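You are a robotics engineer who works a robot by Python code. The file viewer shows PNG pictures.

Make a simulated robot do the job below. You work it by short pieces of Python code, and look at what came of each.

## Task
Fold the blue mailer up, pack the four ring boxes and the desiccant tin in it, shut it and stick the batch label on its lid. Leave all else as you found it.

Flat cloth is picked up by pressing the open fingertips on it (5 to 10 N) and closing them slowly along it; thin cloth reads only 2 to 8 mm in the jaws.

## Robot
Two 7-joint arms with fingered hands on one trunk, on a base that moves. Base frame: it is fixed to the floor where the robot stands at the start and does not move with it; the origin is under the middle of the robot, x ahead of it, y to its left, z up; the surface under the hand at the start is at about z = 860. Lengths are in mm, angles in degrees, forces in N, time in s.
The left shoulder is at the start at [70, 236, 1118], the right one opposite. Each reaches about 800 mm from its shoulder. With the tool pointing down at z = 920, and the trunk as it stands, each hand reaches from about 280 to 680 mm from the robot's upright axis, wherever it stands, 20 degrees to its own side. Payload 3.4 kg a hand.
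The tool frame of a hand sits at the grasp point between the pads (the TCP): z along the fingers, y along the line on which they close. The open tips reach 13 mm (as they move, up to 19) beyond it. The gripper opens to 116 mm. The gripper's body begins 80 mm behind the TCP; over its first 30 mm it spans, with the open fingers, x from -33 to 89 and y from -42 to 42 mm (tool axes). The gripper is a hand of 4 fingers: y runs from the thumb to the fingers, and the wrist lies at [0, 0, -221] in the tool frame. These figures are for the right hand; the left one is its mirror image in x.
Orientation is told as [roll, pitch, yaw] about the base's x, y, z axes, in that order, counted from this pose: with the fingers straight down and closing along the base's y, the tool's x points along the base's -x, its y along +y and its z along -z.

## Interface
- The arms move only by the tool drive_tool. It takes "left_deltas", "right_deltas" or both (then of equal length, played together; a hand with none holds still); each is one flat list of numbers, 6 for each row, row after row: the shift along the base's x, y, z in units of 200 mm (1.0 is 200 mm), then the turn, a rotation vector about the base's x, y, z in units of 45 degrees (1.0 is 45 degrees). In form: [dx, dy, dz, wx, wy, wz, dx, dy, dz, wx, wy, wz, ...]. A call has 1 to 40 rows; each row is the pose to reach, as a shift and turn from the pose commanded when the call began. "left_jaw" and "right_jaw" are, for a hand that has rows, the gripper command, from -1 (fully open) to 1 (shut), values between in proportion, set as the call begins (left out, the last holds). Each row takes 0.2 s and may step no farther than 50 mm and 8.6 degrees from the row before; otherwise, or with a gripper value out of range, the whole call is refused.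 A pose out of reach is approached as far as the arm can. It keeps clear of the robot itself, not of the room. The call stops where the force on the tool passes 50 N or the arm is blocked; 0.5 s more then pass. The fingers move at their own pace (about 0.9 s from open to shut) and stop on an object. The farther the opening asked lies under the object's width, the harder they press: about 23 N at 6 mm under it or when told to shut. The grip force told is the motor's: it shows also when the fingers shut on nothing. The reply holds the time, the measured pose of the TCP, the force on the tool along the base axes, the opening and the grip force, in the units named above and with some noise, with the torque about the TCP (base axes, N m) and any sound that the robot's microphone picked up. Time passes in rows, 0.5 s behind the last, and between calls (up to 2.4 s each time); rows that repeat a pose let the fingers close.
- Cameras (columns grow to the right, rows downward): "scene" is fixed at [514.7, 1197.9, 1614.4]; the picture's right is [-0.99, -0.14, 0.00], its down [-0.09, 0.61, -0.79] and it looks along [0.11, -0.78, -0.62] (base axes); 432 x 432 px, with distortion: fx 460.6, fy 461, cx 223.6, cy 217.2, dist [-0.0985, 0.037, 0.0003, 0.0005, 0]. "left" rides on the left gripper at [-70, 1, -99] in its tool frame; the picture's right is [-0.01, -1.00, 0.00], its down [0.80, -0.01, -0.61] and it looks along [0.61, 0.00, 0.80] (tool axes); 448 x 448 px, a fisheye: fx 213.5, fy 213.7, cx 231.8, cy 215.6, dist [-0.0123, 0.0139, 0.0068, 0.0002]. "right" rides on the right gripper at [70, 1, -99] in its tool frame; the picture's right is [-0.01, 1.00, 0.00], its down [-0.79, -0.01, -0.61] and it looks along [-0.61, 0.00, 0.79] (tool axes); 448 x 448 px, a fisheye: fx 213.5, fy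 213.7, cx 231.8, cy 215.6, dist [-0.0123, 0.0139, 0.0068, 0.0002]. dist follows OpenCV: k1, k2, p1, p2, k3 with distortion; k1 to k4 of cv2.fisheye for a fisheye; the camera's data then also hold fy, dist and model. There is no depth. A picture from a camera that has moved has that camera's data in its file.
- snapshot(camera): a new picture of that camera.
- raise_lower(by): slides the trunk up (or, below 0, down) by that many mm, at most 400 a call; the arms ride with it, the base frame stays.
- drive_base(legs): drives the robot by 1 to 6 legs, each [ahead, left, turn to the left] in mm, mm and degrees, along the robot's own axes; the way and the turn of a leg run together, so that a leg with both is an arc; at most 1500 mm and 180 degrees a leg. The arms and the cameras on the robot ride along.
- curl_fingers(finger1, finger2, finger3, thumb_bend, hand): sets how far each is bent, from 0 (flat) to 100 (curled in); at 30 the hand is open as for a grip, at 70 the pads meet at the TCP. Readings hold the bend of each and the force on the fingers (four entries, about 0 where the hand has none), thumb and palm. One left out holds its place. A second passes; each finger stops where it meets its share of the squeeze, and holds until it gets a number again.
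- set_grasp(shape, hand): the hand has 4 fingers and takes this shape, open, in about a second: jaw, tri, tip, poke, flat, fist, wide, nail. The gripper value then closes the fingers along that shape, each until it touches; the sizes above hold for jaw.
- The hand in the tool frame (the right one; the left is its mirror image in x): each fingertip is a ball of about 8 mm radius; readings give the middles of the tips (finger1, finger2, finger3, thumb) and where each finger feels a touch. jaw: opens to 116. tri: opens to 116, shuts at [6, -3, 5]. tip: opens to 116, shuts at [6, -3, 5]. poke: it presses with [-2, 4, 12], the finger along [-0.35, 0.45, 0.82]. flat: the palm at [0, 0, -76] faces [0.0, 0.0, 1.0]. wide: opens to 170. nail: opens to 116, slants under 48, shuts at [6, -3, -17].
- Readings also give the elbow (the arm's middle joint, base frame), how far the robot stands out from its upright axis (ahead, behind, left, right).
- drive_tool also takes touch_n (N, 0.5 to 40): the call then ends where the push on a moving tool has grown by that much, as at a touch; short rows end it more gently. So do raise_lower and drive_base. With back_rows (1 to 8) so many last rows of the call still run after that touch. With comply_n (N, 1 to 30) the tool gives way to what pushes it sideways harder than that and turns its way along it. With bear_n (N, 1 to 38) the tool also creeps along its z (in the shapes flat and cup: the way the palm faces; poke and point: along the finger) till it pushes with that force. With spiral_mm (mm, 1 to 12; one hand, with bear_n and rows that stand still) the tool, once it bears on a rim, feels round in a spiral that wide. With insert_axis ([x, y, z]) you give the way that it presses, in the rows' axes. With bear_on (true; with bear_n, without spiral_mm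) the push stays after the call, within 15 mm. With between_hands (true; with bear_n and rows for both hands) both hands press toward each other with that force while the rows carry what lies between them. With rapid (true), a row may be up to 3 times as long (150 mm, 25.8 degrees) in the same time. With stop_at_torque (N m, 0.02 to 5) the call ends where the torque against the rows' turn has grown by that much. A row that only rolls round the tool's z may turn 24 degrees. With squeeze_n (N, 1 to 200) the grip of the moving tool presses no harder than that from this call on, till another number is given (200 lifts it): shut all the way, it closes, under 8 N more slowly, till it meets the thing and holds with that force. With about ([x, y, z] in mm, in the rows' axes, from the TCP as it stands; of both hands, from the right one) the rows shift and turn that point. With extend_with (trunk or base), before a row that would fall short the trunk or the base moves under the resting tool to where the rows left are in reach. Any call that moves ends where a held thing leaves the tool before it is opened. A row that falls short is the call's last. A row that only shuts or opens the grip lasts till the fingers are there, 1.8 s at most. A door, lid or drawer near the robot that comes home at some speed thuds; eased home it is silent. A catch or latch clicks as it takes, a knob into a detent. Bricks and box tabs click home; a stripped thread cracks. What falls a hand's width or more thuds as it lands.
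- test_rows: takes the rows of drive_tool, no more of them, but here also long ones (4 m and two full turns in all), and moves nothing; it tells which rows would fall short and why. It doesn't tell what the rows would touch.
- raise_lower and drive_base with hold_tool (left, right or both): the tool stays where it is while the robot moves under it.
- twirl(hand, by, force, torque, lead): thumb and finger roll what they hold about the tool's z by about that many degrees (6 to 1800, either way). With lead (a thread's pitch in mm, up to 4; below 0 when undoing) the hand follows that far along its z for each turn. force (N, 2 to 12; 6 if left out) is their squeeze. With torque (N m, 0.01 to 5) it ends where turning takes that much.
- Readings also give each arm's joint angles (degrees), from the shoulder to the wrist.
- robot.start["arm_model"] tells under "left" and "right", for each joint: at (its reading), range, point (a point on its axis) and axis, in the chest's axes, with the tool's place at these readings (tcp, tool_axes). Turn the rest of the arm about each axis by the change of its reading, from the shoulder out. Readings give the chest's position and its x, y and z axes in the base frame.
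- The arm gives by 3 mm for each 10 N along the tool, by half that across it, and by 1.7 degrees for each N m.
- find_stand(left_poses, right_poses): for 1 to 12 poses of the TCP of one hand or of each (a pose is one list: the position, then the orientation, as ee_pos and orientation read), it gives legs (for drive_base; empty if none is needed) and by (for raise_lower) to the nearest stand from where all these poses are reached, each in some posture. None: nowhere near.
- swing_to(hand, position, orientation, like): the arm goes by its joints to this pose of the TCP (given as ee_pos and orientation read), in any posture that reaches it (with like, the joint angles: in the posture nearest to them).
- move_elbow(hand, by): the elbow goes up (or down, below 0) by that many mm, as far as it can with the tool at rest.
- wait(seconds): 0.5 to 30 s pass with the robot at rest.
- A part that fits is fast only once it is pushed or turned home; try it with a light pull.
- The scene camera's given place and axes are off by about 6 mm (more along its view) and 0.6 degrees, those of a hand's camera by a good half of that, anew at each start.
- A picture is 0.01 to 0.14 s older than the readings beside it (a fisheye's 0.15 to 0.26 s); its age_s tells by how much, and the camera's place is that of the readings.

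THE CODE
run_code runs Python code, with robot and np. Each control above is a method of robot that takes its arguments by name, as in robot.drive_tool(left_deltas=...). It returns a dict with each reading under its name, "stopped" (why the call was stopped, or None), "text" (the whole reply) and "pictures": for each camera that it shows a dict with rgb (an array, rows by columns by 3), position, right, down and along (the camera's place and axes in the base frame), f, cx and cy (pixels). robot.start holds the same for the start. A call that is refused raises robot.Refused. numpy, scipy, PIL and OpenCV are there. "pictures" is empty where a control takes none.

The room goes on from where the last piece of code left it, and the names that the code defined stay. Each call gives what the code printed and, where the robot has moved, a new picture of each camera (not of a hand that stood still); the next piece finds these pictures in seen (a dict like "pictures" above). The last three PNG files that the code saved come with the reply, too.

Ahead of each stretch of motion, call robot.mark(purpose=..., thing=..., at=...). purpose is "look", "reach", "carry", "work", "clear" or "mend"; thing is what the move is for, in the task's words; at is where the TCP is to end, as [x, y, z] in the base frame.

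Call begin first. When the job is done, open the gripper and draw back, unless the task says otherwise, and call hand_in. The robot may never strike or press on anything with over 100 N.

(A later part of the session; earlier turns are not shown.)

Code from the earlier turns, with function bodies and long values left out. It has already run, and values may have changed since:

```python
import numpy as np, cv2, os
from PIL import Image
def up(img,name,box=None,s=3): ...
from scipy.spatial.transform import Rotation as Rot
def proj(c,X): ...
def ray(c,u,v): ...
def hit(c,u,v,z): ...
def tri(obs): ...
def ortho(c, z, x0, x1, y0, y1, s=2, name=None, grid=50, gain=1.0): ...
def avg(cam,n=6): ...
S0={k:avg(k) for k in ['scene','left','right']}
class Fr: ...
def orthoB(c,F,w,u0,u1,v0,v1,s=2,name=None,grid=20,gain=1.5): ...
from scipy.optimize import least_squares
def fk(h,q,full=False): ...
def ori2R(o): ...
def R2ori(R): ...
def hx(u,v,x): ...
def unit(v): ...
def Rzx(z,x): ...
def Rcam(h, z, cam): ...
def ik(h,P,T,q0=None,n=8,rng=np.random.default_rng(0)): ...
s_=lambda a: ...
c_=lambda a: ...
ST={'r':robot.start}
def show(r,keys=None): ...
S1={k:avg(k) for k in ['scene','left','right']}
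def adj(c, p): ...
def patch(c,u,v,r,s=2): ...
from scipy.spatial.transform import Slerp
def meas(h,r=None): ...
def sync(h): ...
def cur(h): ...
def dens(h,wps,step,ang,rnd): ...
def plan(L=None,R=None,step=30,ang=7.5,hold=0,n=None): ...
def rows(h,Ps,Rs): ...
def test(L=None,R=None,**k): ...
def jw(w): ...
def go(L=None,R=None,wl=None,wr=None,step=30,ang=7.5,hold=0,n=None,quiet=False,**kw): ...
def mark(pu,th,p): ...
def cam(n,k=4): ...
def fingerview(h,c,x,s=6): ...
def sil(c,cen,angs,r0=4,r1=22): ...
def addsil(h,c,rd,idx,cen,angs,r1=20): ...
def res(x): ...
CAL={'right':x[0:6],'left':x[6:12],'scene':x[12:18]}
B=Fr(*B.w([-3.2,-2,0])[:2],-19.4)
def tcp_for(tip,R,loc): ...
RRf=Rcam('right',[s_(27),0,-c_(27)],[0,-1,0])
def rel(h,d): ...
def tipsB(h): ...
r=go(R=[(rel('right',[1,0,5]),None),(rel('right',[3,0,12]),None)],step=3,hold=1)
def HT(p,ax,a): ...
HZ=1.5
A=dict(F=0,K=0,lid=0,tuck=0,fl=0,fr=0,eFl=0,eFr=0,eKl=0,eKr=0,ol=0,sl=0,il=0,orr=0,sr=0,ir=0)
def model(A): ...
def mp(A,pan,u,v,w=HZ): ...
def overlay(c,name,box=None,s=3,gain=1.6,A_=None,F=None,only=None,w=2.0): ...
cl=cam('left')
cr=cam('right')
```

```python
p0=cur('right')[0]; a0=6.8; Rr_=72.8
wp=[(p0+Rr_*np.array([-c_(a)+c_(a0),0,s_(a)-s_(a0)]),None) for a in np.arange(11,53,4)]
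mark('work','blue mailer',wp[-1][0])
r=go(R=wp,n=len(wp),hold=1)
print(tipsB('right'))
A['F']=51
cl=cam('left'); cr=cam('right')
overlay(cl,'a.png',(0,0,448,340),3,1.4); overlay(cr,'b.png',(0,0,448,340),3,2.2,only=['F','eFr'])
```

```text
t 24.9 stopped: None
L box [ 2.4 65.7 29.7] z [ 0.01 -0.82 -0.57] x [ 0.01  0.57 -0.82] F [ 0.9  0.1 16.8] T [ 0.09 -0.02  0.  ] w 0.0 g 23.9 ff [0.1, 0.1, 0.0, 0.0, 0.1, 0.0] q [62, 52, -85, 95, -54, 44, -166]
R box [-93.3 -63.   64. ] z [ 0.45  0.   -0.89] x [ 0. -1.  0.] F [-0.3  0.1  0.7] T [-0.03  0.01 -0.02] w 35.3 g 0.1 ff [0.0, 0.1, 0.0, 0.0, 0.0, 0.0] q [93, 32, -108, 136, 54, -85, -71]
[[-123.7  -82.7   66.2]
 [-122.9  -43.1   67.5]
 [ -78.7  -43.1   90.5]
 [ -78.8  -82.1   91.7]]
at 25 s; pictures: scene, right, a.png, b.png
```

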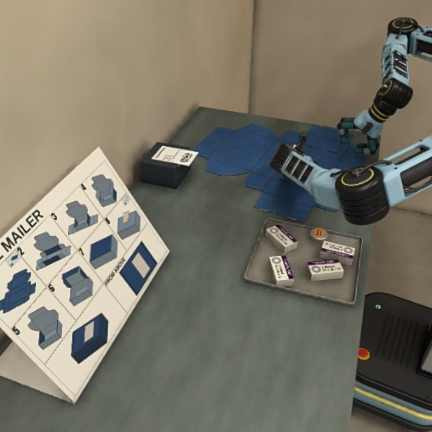

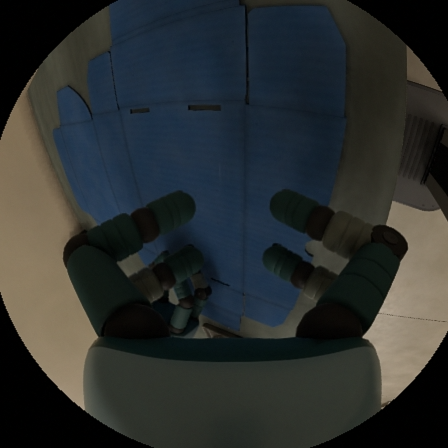

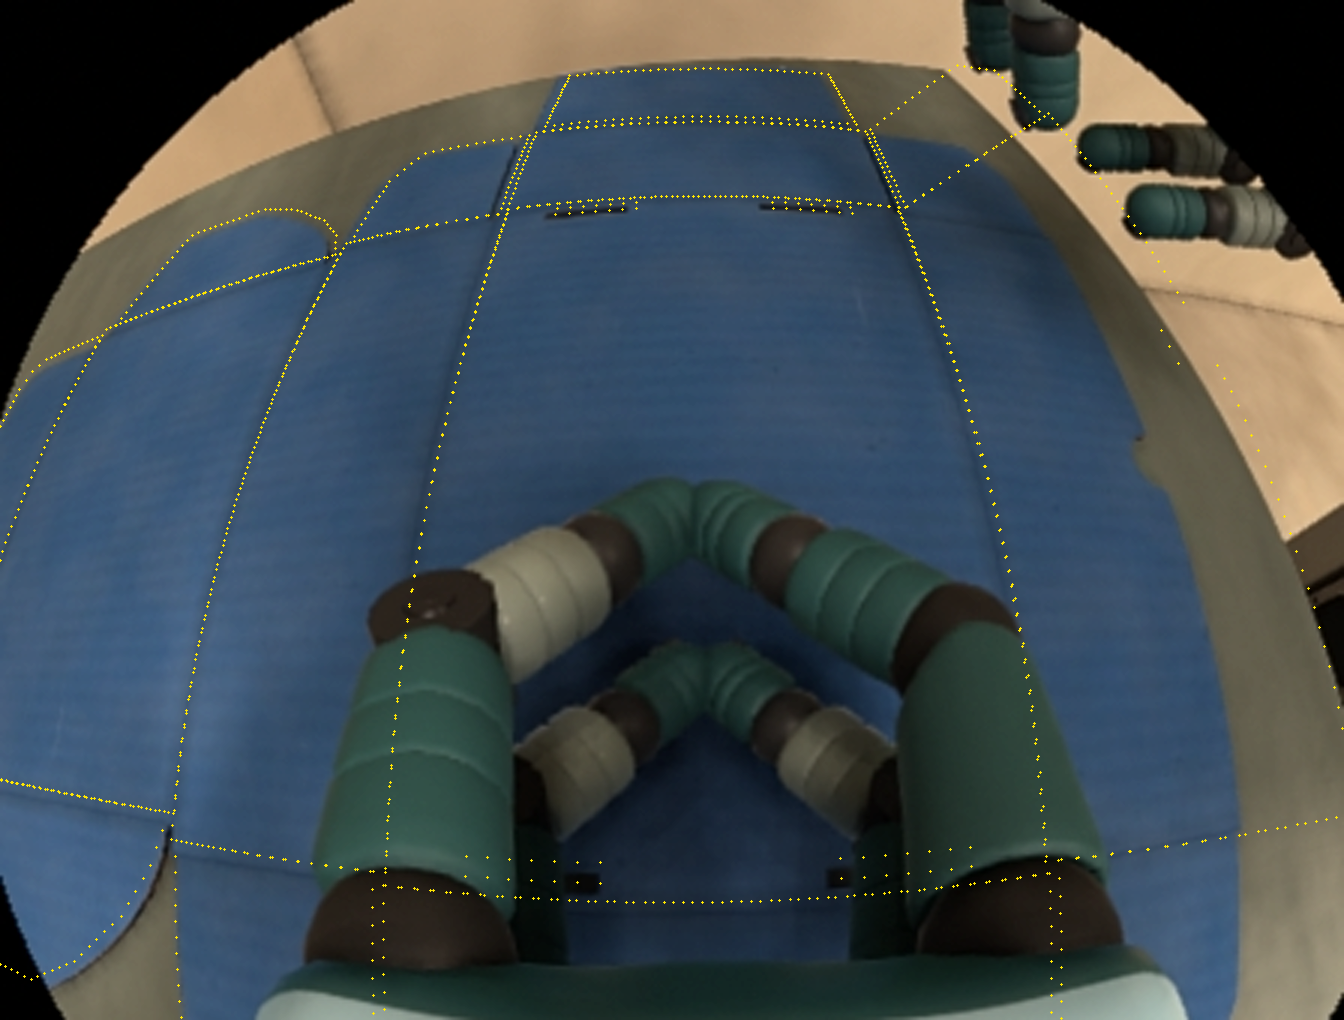

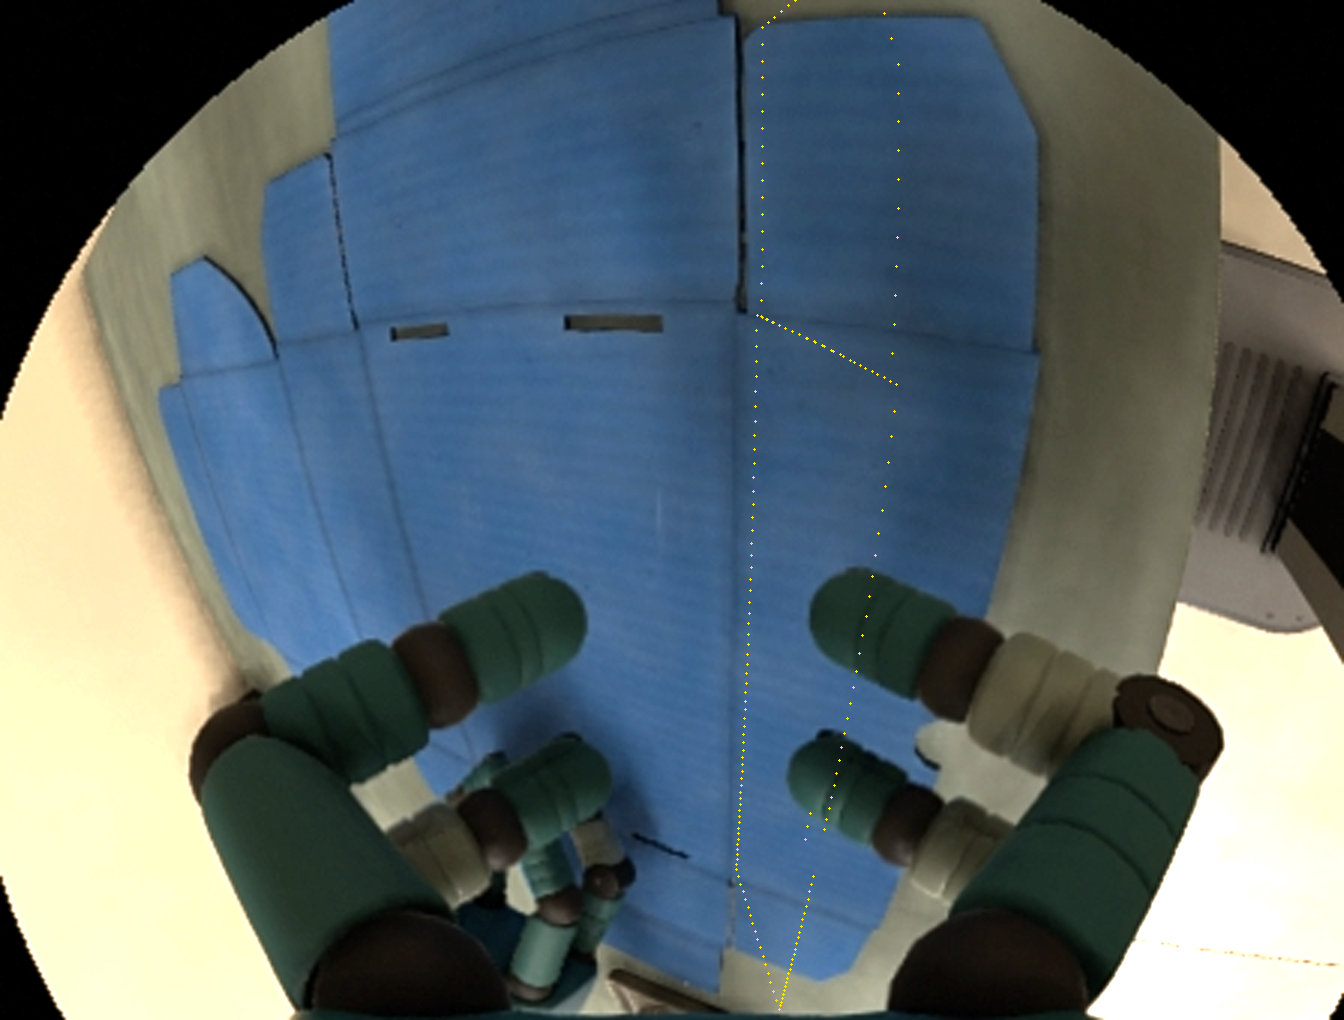

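```python
def px(x,y,box=(0,0),s=3): return (box[0]+x/s-.5,box[1]+y/s-.5)
def fit(obs,free=(),pose=True,apply=True,w=3):
    global B
    def F_(x): return Fr(*B.w([x[0],x[1],0])[:2],B.a+x[2]) if pose else B
    def f(x):
        a=dict(A); a.update(zip(free,x[3:])); T,_=model(a); F=F_(x)
        return np.concatenate([proj(c,F.w((T[pn]@[p[0],p[1],p[2] if len(p)>2 else w,1])[:3]))-uv for c,pn,p,uv in obs]+[x[:3]*0.01])
    r=least_squares(f,np.r_[0,0,0,[A[k] for k in free]].astype(float),loss='soft_l1')
    print('fit',r.x[:3].round(1),dict(zip(free,r.x[3:].round(1))),'res',r.fun[:-3].round(1))
    if apply: A.update(zip(free,r.x[3:])); B=F_(r.x)
A['F']=0
fit([(cl,'base',(57,-114.2),px(548,215)),(cl,'base',(26,-114.2),px(627,209)),(cl,'base',(-26,-114.2),px(762,207)),(cl,'base',(-57,-114.2),px(843,209)),
     (cl,'base',(26,114.2),px(598,882)),(cl,'base',(-26,114.2),px(828,877)),
     (cr,'base',(-57,-114.2),px(662,324)),(cr,'base',(-26,-114.2),px(566,323)),(cr,'base',(57,-114.2),px(392,334)),(cr,'F',(-150.5,-117.5),px(1040,352)),(cr,'F',(-134,-191),px(980,19))],free=['F'])
def rot(ax,a): return Rot.from_rotvec(np.radians(a)*unit(ax)).as_matrix()
R1=rot([0,0,1],-9)@RRf    # finger2 (left one) ahead
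NL=[-19,25.2,-17.3]; NF=[19,25.2,-17.3]
print(R1@NL-R1@NF)
Rw=[(tcp_for([-160,-35,28],R1,NL),R1),(tcp_for([-161,-35,9.0],R1,NL),R1)]
test(None,Rw)
```

```text
fit [3.  1.4 1.1] {'F': np.float64(1.6)} res [-1.8 -0.3 -1.4 -0.7 -0.7 -1.  -1.2 -0.4 -0.5 -0.2  3.5 -1.4  1.7 -0.1
  2.8  0.2  2.5  0.5 -1.   0.9  0.2  0.4]
[ 5.94450967 37.53215694  0.        ]
TEST 3 every row is in reach
right fingertips at the last pose, as now bent (base frame): [[225.0, -43.0, 867.0], [243.0, -10.0, 869.0], [283.0, -30.0, 891.0], [265.0, -64.0, 891.0]]
at 25 s; pictures: scene
```

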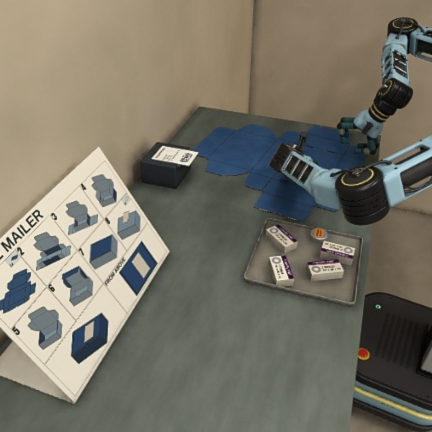

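```python
r=go(L=[(rel('left',[0,0,0]),None)],n=1,hold=2,bear_n=26,bear_on=True,insert_axis=[0,0,-1],quiet=True)
mark('mend','blue mailer',Rw[-1][0])
r=go(R=Rw+[(tcp_for([-160,-35,8.6],R1,NL),R1)],step=12,ang=5,quiet=True); print(tipsB('right'))
r=go(R=[(tcp_for([-153.3,-35,8.6],R1,NL),R1)],step=2.5,hold=1); print(tipsB('right'))
```

```text
off left 2.6 0.3
[[-164.8  -73.4    6.4]
 [-157.7  -34.4    7.8]
 [-114.3  -41.3   31.1]
 [-120.4  -79.8   32.1]]
t 28.6 stopped: None
L box [ 0.4 64.3 29.6] z [-0.01 -0.82 -0.57] x [ 0.02  0.57 -0.82] F [ 2.5  1.  24.7] T [ 0.09 -0.09 -0.01] w 0.0 g 23.3 ff [0.0, 0.0, 0.0, 0.1, 0.0, 0.0] q [62, 51, -85, 95, -54, 44, -166]
R box [-129.8  -57.4    5.7] z [ 0.45 -0.06 -0.89] x [-0.15 -0.99 -0.  ] F [-8.7 -1.8  1.4] T [0.03 0.05 0.23] w 35.6 g 0.0 ff [0.1, 8.5, 0.1, 0.0, 0.0, 0.0] q [84, 24, -114, 133, 44, -89, -56]
  >> right_touch: [-, [-24.1, 25.4, -8.2], -, -]
[[-162.8  -72.3    8. ]
 [-156.4  -33.9    8.3]
 [-112.2  -40.    32.3]
 [-118.2  -78.6   33.3]]
at 29 s; pictures: scene, right
```

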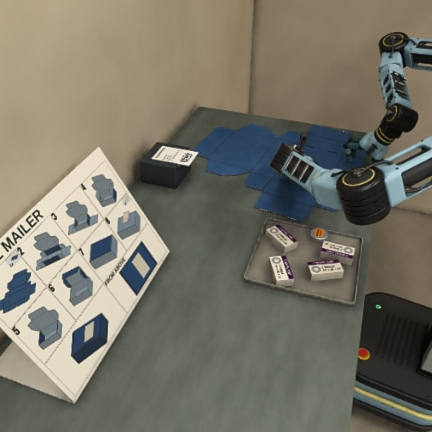

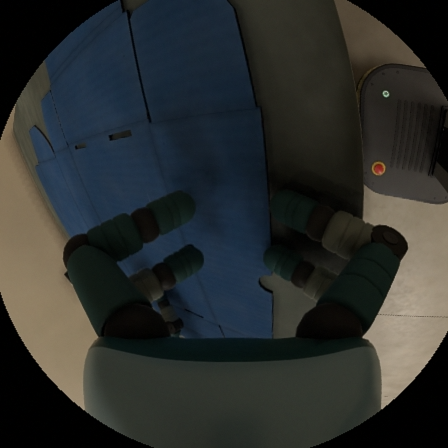

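```python
NC=[-24,25.4,-7.5]
p,R1=cur('right'); c0=p+R1@NC; print(c0)
wp=[]
for f in np.linspace(0,1,6)[1:]:
    R2=rot([1,0,0],19*f)@R1; h=14.3*f
    wp.append((tcp_for(c0+[73-np.sqrt(73**2-h**2),0,h],R2,NC),R2))
print([(q+R@NF).round(1) for q,R in wp])
mark('work','blue mailer',wp[-1][0])
r=go(R=wp,n=5); print(tipsB('right'))
up(np.clip(cam('right')['rgb']*2.2,0,255).astype(np.uint8),'a.png',(200,140,360,330),7)
```

```text
[-1.48844659e+02 -3.03426490e+01 -1.31147922e-01]
[array([-159.7,  -72.6,    8.7]), array([-159.6,  -73. ,    8.8]), array([-159.3,  -73.1,    8.8]), array([-158.9,  -73. ,    8.8]), array([-158.4,  -72.7,    8.9])]
t 30.1 stopped: None
L box [ 0.8 64.1 29.6] z [-0.01 -0.82 -0.57] x [ 0.02  0.57 -0.82] F [ 3.3 -0.1 25.2] T [ 0.09 -0.09  0.01] w 0.0 g 23.1 ff [0.0, 0.1, 0.0, 0.1, 0.0, 0.1] q [62, 51, -85, 95, -54, 44, -166]
R box [-127.6  -59.2    9.7] z [ 0.45  0.22 -0.87] x [-0.15 -0.94 -0.32] F [-7.3 -0.4 -0.7] T [-0.1  -0.04  0.21] w 35.1 g 0.1 ff [0.6, 7.1, 0.0, 0.0, 0.0, 0.1] q [82, 42, -116, 141, 31, -71, -55]
  >> right_touch: [[22.9, 24.9, -8.0], [-23.0, 24.9, -7.5], -, -]
[[-158.8  -74.2    8.3]
 [-154.2  -37.7   19.6]
 [-110.   -51.1   40.4]
 [-116.   -88.    29.2]]
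at 30 s; pictures: scene, right, a.png
```

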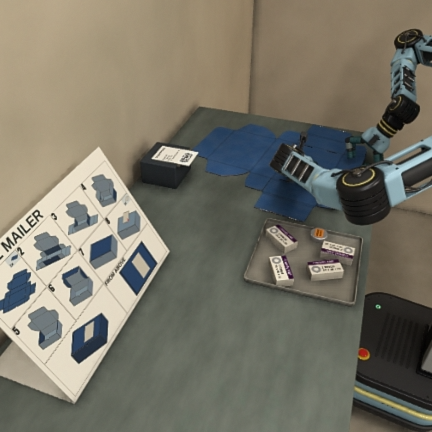

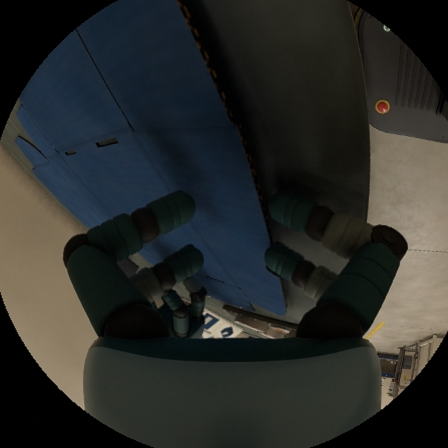

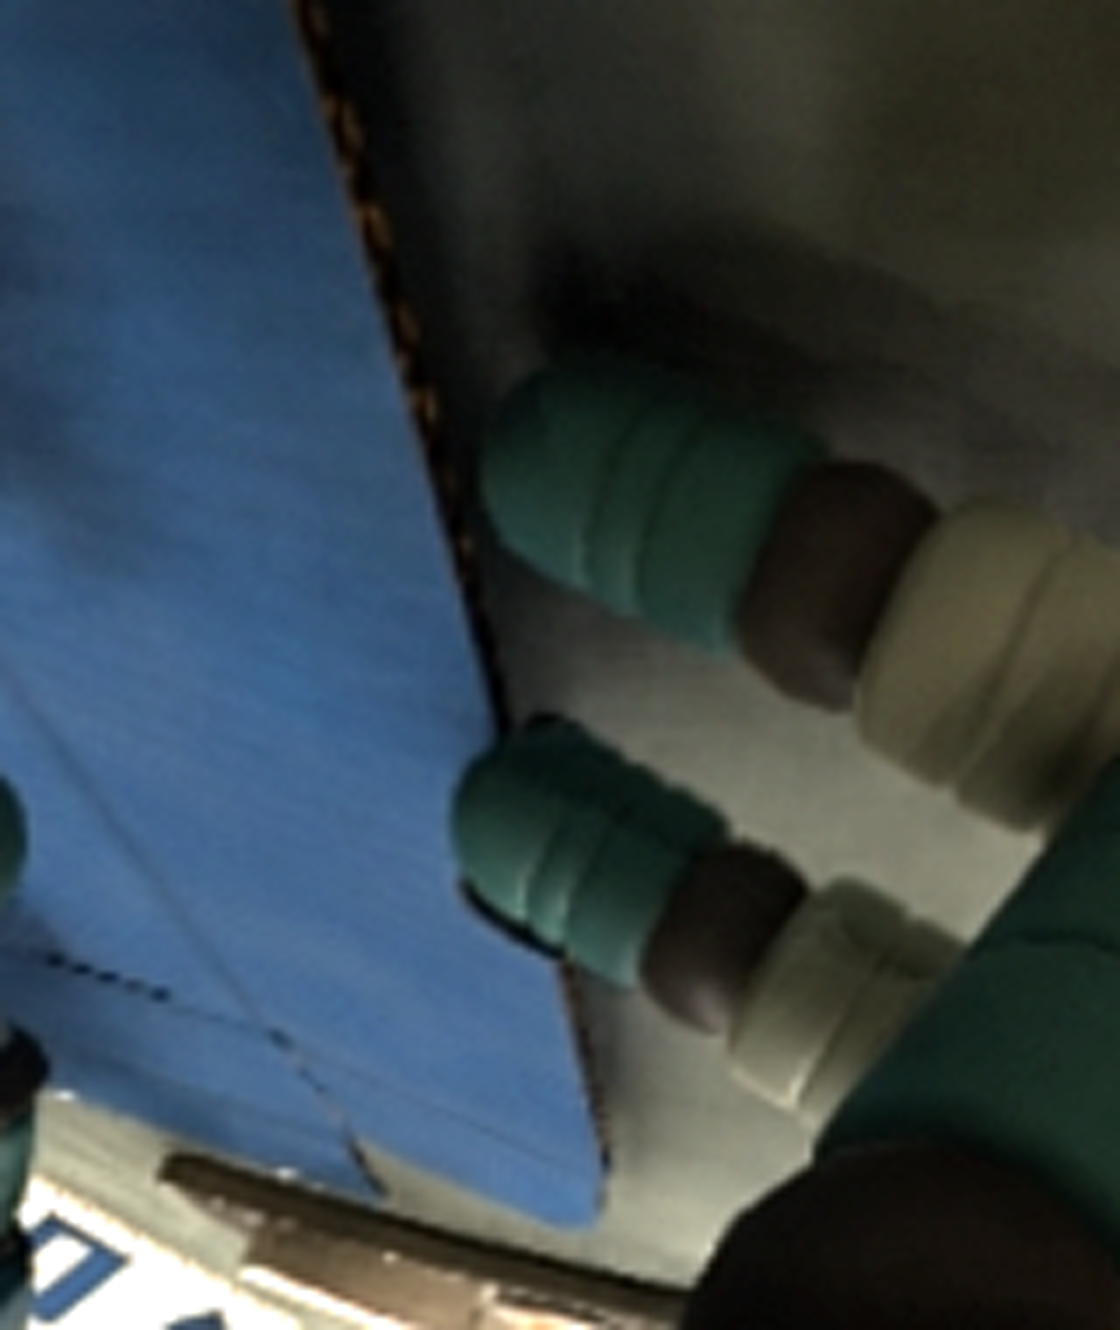

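```python
p,R2=cur('right'); c0=p+R2@NC
wp=[]
for f in np.linspace(0,1,6)[1:]:
    g=min(1,f*2.5)
    R3=rot([0,0,1],20*f)@rot([1,0,0],4*g)@R2
    wp.append((tcp_for(c0+[0.7*g-1.5*max(0,f-0.5)*2,0,3*g],R3,NC),R3))
print([(q+R@NF).round(1) for q,R in wp])
r=go(R=wp,n=5); print(tipsB('right'))
up(np.clip(cam('right')['rgb']*2.2,0,255).astype(np.uint8),'a.png',(200,140,360,330),7)
```

```text
[array([-155.3,  -73.5,    8.9]), array([-152. ,  -73.7,    8.9]), array([-149.3,  -73.9,    8.9]), array([-146.8,  -73.9,    8.9]), array([-144.4,  -73.8,    8.9])]
t 31.7 stopped: None
L box [ 0.7 63.8 29.6] z [ 0.   -0.82 -0.57] x [ 0.03  0.57 -0.82] F [ 6.8  1.6 26.3] T [ 0.13 -0.24  0.02] w 0.0 g 22.8 ff [0.0, 0.1, 0.1, 0.0, 0.0, 0.0] q [62, 51, -85, 95, -54, 44, -167]
R box [-121.8  -50.6   12.7] z [ 0.32  0.41 -0.85] x [ 0.15 -0.91 -0.38] F [-13.2  -5.1   2.7] T [-0.14  0.2  -0.18] w 35.8 g 0.0 ff [14.2, 0.0, 0.0, 0.1, 0.1, 0.0] q [90, 49, -122, 138, 39, -48, -78]
  >> right_touch: [[23.4, 26.6, -7.2], -, -, -]
[[-148.6  -74.5    9.7]
 [-153.   -40.6   25.6]
 [-106.8  -39.2   43.7]
 [-100.8  -75.2   29.9]]
at 32 s; pictures: scene, right, a.png
```

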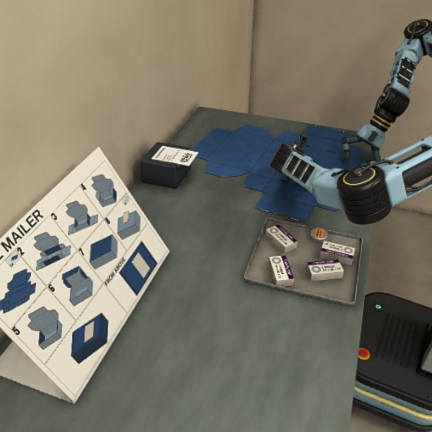

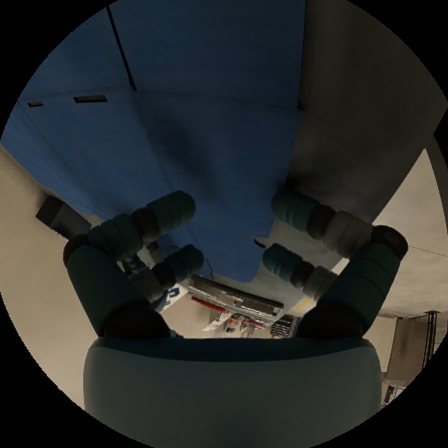

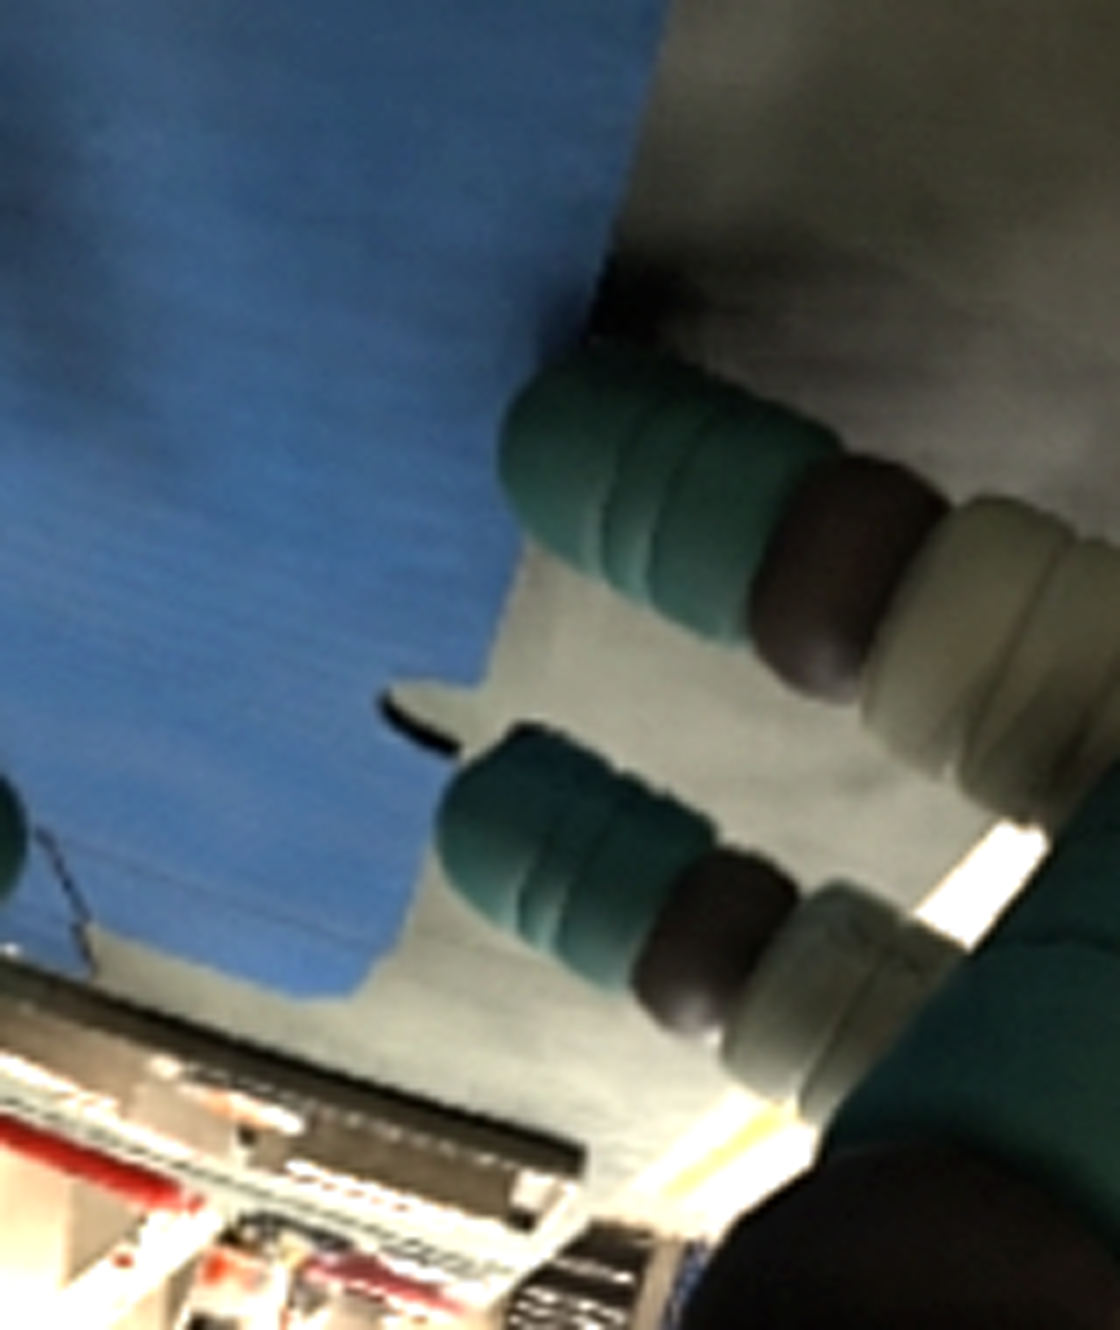

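```python
def hand_spheres(h,width=116,shape='jaw',tips=None):
    S=[];N=[]
    if tips is None:
        y=8+width/2; z=5 if (shape!='nail' or width>48) else -17.3
        tips=[(19,y,z),(-19,y,z),(-19,-y,z),(19,-y,z)]
    for i,(x,y,z) in enumerate(tips):
        sg=1 if i<2 else -1; b=np.array([28.,-78]); t=np.array([y*sg,z]); d=t-b; L=min(np.linalg.norm(d),94.9); e=d/np.linalg.norm(d)
        a=(45.5**2-49.5**2+L*L)/(2*L); k=b+a*e+np.sqrt(max(45.5**2-a*a,0))*np.array([e[1],-e[0]])
        for f in np.linspace(0,1,6): q=b+(k-b)*f; S.append((x,q[0]*sg,q[1],12)); N.append('prox%d'%i)
        for f in np.linspace(0.2,1,7): q=k+(t-k)*f; S.append((x,q[0]*sg,q[1],10.5-2.5*f)); N.append(('tip%d' if f>0.8 else 'mid%d')%i)
    for x in (-21,0,21):
        for y in (-30,-10,10,30):
            for z in (-88,-105,-122): S.append((x,y,z,12)); N.append('palm')
    for z in (-140,-160,-180): S.append((0,0,z,40)); N.append('cuff')
    S.append((0,0,-221,62)); N.append('wrist')
    m=1 if h=='right' else -1
    for x,z,r_ in ((45,-110,8),(58,-110,8),(74,-103,17)): S.append((m*x,0,z,r_)); N.append('cam')
    for z in (-112,-132): S.append((-m*44,0,z,11)); N.append('block')
    return np.array(S,float),N
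def pdist(P,g):
    g=np.array(g,float); a=g; b=np.roll(g,-1,0); ab=b-a
    q=P[:,None,:2]-a; t=np.clip((q*ab).sum(-1)/(ab*ab).sum(-1),0,1); d=np.linalg.norm(q-t[...,None]*ab,axis=-1).min(1)
    y=P[:,1:2]; x=P[:,0:1]
    with np.errstate(divide='ignore',invalid='ignore'):
        ins=(((a[:,1]>y)!=(b[:,1]>y))&(x<ab[:,0]*(y-a[:,1])/ab[:,1]+a[:,0])).sum(1)%2==1
    return np.hypot(np.where(ins,0,d),np.maximum(np.abs(P[:,2]-HZ)-1.5,0))
cR=adj(S1['right'],CAL['right']); cR0=adj(S0['right'],CAL['right']); cL0=adj(S0['left'],CAL['left'])
TAB=np.array([hit(cR,127,28.5,860)[:2],hit(cR,201.5,260,860)[:2],[1080,1000],hit(cL0,10,183,860)[:2]]); print(TAB.round(),B.b(np.c_[TAB,np.full(4,860)]).round())
print(B.b(hit(cR0,113,60,860)).round(),B.b(hit(cR0,114,130,860)).round())
def clear(h,p,R,A_=None,width=116,shape='jaw',F=None,lim=12,tips=None):
    S,N=hand_spheres(h,width,shape,tips); X=S[:,:3]@R.T+p; T,G=model(A_ or A); out=[]
    for k,g in G.items():
        if k.startswith('slot'): continue
        d=pdist((X-T[k][:3,3])@T[k][:3,:3],g)-S[:,3]; i=d.argmin()
        if d[i]<lim: out.append((k,N[i],round(float(d[i]),1)))
    W=(F or B).w(X); W[:,2]=np.maximum(W[:,2]-860+3,1.5); d=pdist(W,TAB)-S[:,3]; i=d.argmin()
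    if d[i]<lim: out.append(('table',N[i],round(float(d[i]),1)))
    return out
cl=cam('left'); overlay(cl,'a.png',(0,0,448,340),3,1.4)
orthoB(cR,B,0,-220,460,-360,-100,2,'b.png',gain=2)
```

```text
[[ 151. -277.]
 [ 819. -398.]
 [1080. 1000.]
 [ 365.  912.]] [[-163. -317.    0.]
 [ 510. -222.    0.]
 [ 317. 1187.    0.]
 [-334.  879.    0.]]
[  72. -286.    0.] [ 211. -264.    0.]
at 32 s; pictures: a.png, b.png
```

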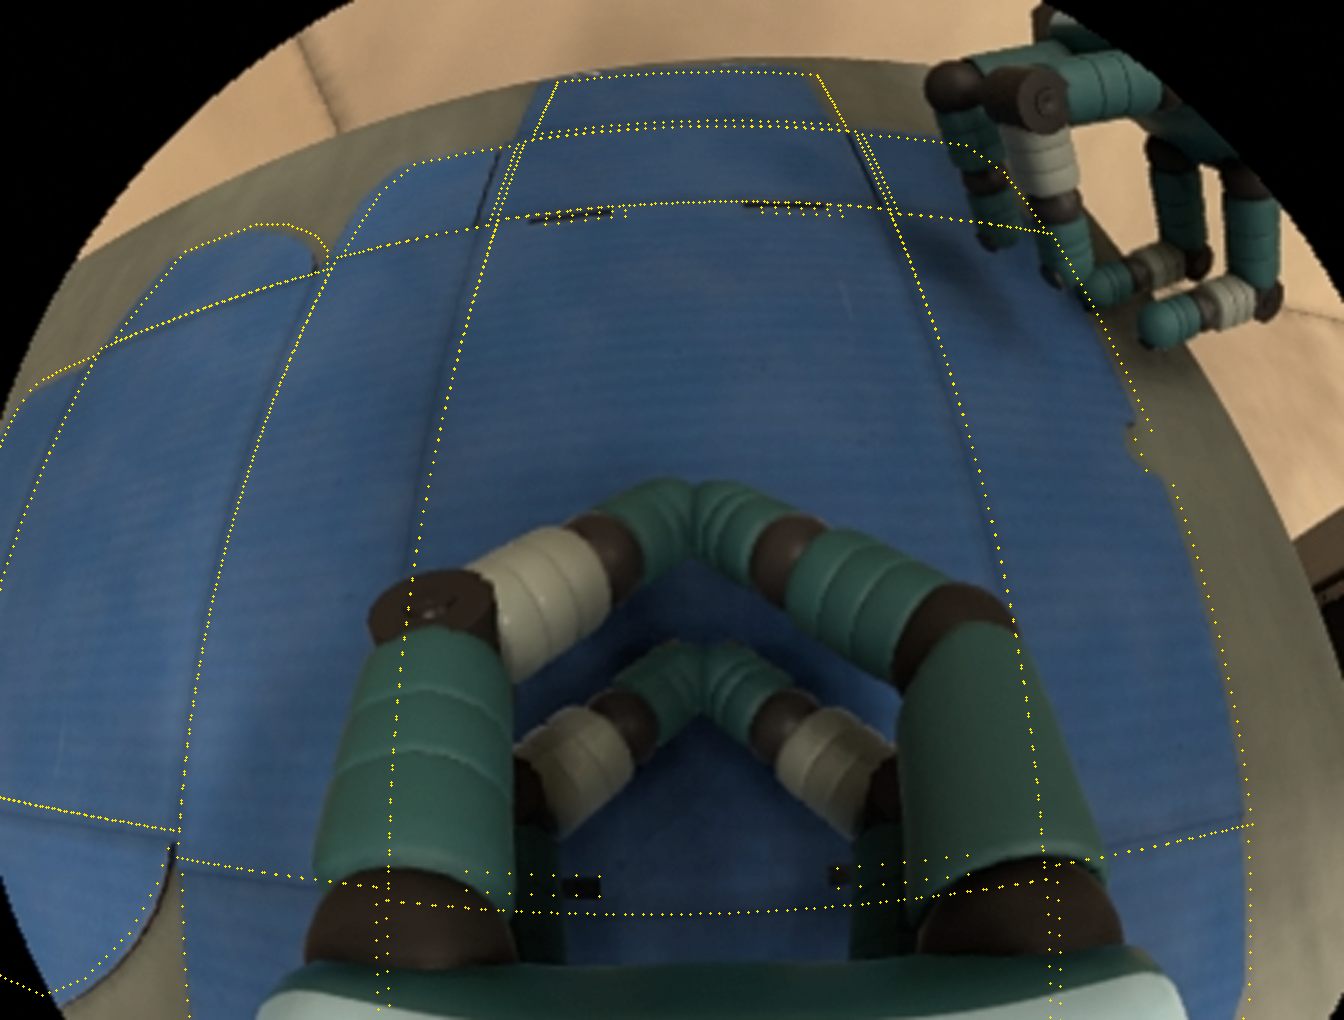

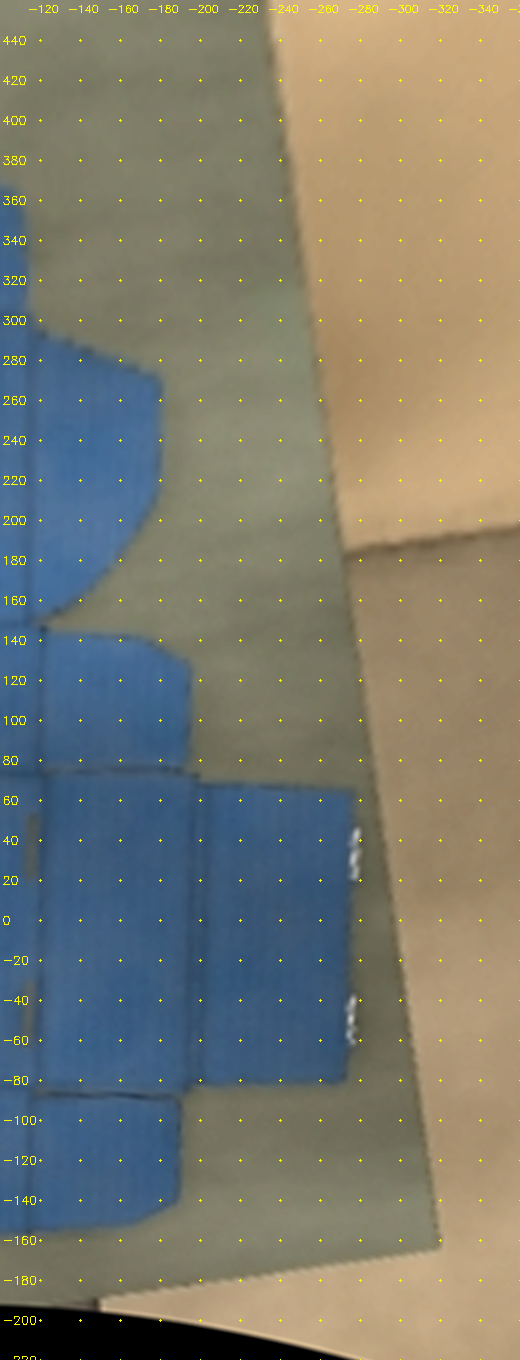

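```python
fit([(cl,'base',(57,-114.2),px(530,220)),(cl,'base',(26,-114.2),px(612,212)),(cl,'base',(-26,-114.2),px(745,205)),(cl,'base',(-57,-114.2),px(828,206)),
     (cl,'base',(26,114.2),px(600,888)),(cl,'base',(-26,114.2),px(829,874))])
A['F']=0
TAB[0]=Fr(*B.o[:2],B.a).w([0,0,0])[:2]*0+[151,-279]; TAB[1]=[819,-399]
tb=B.b(np.c_[TAB,np.full(4,860)]); edge=lambda u: np.interp(u,tb[:2,0],tb[:2,1])
du=-25; dv=edge(77+du)+124; print(B.a,tb.round(),dv)
B2=Fr(*B.w([du,dv,0])[:2],B.a)
def pinch_pose(pan,A_,uv,z,camdir,h='right'):
    T=model(A_)[0][pan]; R=T[:3,:3]@Rcam(h,z,camdir); return (T@[*uv,HZ,1])[:3]-5*R[:,2],R
for pan,key,uv,z,cd in (('eFr','F',(-115,-172),[s_(20),c_(20),0],[-1,0,0]),('eKr','K',(115,-168),[0,1,0],[1,0,0]),('eKr','K',(115,-168),[-s_(10),c_(10),0],[1,0,0])):
    q0=None
    for a in (0,30,60,90,115):
        a_=dict(A); a_[key]=a; p,R=pinch_pose(pan,a_,uv,z,cd)
        e,mg,q=ik('right',p+[420,0,-220],R,q0,n=3); q0=q
        print(key,a,p.round(),round(e,1),round(mg),q.round(),'elb',(fk('right',q,True)[2][3]-[420,0,-220]).round(),clear('right',p,R,a_,3,F=B2))
```

```text
fit [ 3.3 -0.5  1.3] {} res [ 0.3  0.8 -0.6  0.3  0.7  0.5 -0.4  0.7 -1.5 -0.6  1.9 -0.1]
-17.076887015828145 [[-173. -315.    0.]
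 [ 501. -233.    0.]
 [ 340. 1181.    0.]
 [-318.  887.    0.]] -163.44475412470274
F 0 [-117. -177.    2.] 0.0 17 [-37.  15.  25. 127. 116. -80. -84.] elb [-490. -321.   -3.] [('eFr', 'tip0', 0.0), ('table', 'tip3', 8.0)]
F 30 [-111. -177.   21.] 0.0 10 [ -15.  116.  -38.  134. -142.  -49. -134.] elb [-304. -490.  315.] [('eFr', 'tip1', -0.0)]
F 60 [ -97. -177.   35.] 0.0 12 [ -19.  127.  -27.  132. -144.  -51.  -95.] elb [-280. -464.  357.] [('eFr', 'tip2', -0.0)]
F 90 [ -78. -177.   41.] 0.0 13 [ -28.  131.  -13.  122. -151.  -57.  -54.] elb [-248. -449.  361.] [('eFr', 'tip1', -0.0), ('orr', 'tip1', 10.1)]
F 115 [ -61. -177.   37.] 0.1 31 [  3.  63.  -9. 111. 133. -78.  35.] elb [-319. -479.   94.] [('eFr', 'tip0', -0.0), ('orr', 'mid1', 3.0), ('sr', 'mid1', 2.4), ('ir', 'prox1', -0.4)]
K 0 [ 115. -173.    2.] 0.0 32 [  50.   42.  -59.   54.  -22.   83. -105.] elb [-176. -404.   91.] [('eKr', 'tip0', 0.0), ('orr', 'tip1', 11.7), ('ir', 'block', 2.0)]
K 30 [ 110. -173.   20.] 0.0 31 [  42.   41.  -41.   60.  -35.   84. -127.] elb [-190. -402.   72.] [('eKr', 'tip3', -0.0), ('orr', 'tip2', 11.3), ('ir', 'block', 2.1)]
K 60 [  96. -173.   34.] 0.0 25 [  32.   36.  -21.   68.  -50.   88. -147.] elb [-208. -389.   42.] [('eKr', 'tip3', -0.0), ('orr', 'tip2', 11.3), ('ir', 'block', 2.8)]
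K 90 [  78. -173.   39.] 0.1 24 [ 30.  44. -28.  75. 140. -82.   0.] elb [-226. -417.   55.] [('eKr', 'tip2', -0.0), ('orr', 'mid2', 7.3), ('sr', 'prox2', 6.2), ('ir', 'palm', 3.0)]
K 115 [  62. -173.   35.] 0.0 26 [ 21.  34.  -9.  79. 124. -89. -17.] elb [-242. -385.   16.] [('eKr', 'tip1', 0.0), ('orr', 'mid2', -7.0), ('sr', 'mid2', -9.0), ('ir', 'prox2', -12.0)]
K 0 [ 116. -173.    2.] 0.1 13 [  61.   30.  -68.   28.  -22.  102. -109.] elb [-128. -349.  108.] [('eKr', 'tip0', 0.0), ('orr', 'tip1', 12.0)]
K 30 [ 111. -173.   21.] 0.0 22 [  57.   39.  -60.   48.  -30.   93. -131.] elb [-153. -389.  108.] [('eKr', 'tip3', -0.0), ('orr', 'tip2', 11.5)]
K 60 [  97. -173.   35.] 0.0 25 [  42.   41.  -34.   65.  -48.   89. -147.] elb [-189. -403.   75.] [('eKr', 'tip1', -0.0), ('orr', 'tip2', 11.5)]
K 90 [  78. -173.   40.] 0.0 5 [  27.   35.  -11.   80.  -63.   89. -167.] elb [-224. -391.   32.] [('eKr', 'tip3', 0.0), ('orr', 'tip2', 9.3), ('sr', 'mid2', 11.7)]
K 115 [  61. -173.   36.] 0.1 33 [ 23.  49. -21.  89. 131. -74. -16.] elb [-256. -436.   57.] [('eKr', 'tip1', 0.0), ('orr', 'mid2', -2.0), ('sr', 'mid2', -3.6), ('ir', 'prox2', -7.2)]
at 32 s; pictures: none, as the robot has not moved
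```

```python
RB=Fr(-32.4,125.2,-19.3)
pF,RF=pinch_pose('eFr',A,(-115,-172),[s_(20),c_(20),0],[-1,0,0])
pre=pF-45*RF[:,2]
Rwait=(B.b(RB.w(pre+[420,0,107])),B.R.T@RB.R@RF); print(Rwait[0])
p,R=cur('right')
Rw=[(p+[-18,-10,25],R),((p+Rwait[0])/2+[-10,0,25],Slerp([0,1],Rot.from_matrix([R,Rwait[1]]))(0.5).as_matrix()),Rwait]
test(None,Rw)
pl=cur('left')[0]; print(pl)
test([(pl+[du,dv,0],None)])
```

```text
[-187.34218786 -212.0508064   108.5       ]
TEST 19 every row is in reach
right fingertips at the last pose, as now bent (base frame): [[144.0, -177.0, 995.0], [173.0, -202.0, 993.0], [173.0, -202.0, 943.0], [144.0, -178.0, 943.0]]
[-1.36882915 62.98074768 24.73713972]
TEST 6 every row is in reach
left fingertips at the last pose, as now bent (base frame): [[354.0, -131.0, 891.0], [359.0, -110.0, 860.0], [351.0, -106.0, 860.0], [345.0, -127.0, 892.0]]
at 32 s; pictures: scene
```

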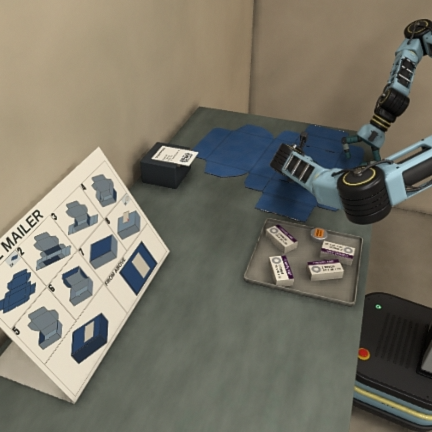

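```python
mark('clear','blue mailer',Rwait[0])
r=go(R=Rw,wr=50,step=30,ang=8,quiet=True)
r=robot.set_grasp(shape='jaw',hand='right'); ST['r']=r
mark('carry','blue mailer',pl+[du,dv,0])
r=go(L=[(pl+[0,0,2],None),(pl+[du,dv,2],None)],step=12,bear_n=12,bear_on=True,insert_axis=[0,0,-1])
Bold=B; B=B2
cl=cam('left'); cr=cam('right'); overlay(cl,'a.png',(0,0,448,340),3,1.4); overlay(cr,'b.png',(0,0,448,340),3,2)
```

```text
off right 2.8 0.1
  off left 1.2 0.5
t 42.6 stopped: None
L box [-27.4 -97.8  29.3] z [-0.03 -0.82 -0.57] x [ 0.03  0.57 -0.82] F [ 0.1  5.  11.2] T [ 0.14 -0.06  0.01] w 0.0 g 22.6 ff [0.0, 0.0, 0.0, 0.1, 0.1, 0.0] q [68, 28, -94, 92, -71, 30, -140]
R box [-184.6 -210.5  108.3] z [0.38 0.93 0.  ] x [-0.93  0.38  0.  ] F [ 0.7 -0.4 -0.9] T [ 0.01 -0.01 -0.01] w 115.1 g 0.1 ff [0.0, 0.0, 0.1, 0.0, 0.1, 0.1] q [-43, 24, 30, 123, 126, -79, -91]
at 43 s; pictures: scene, right, left, a.png, b.png
```

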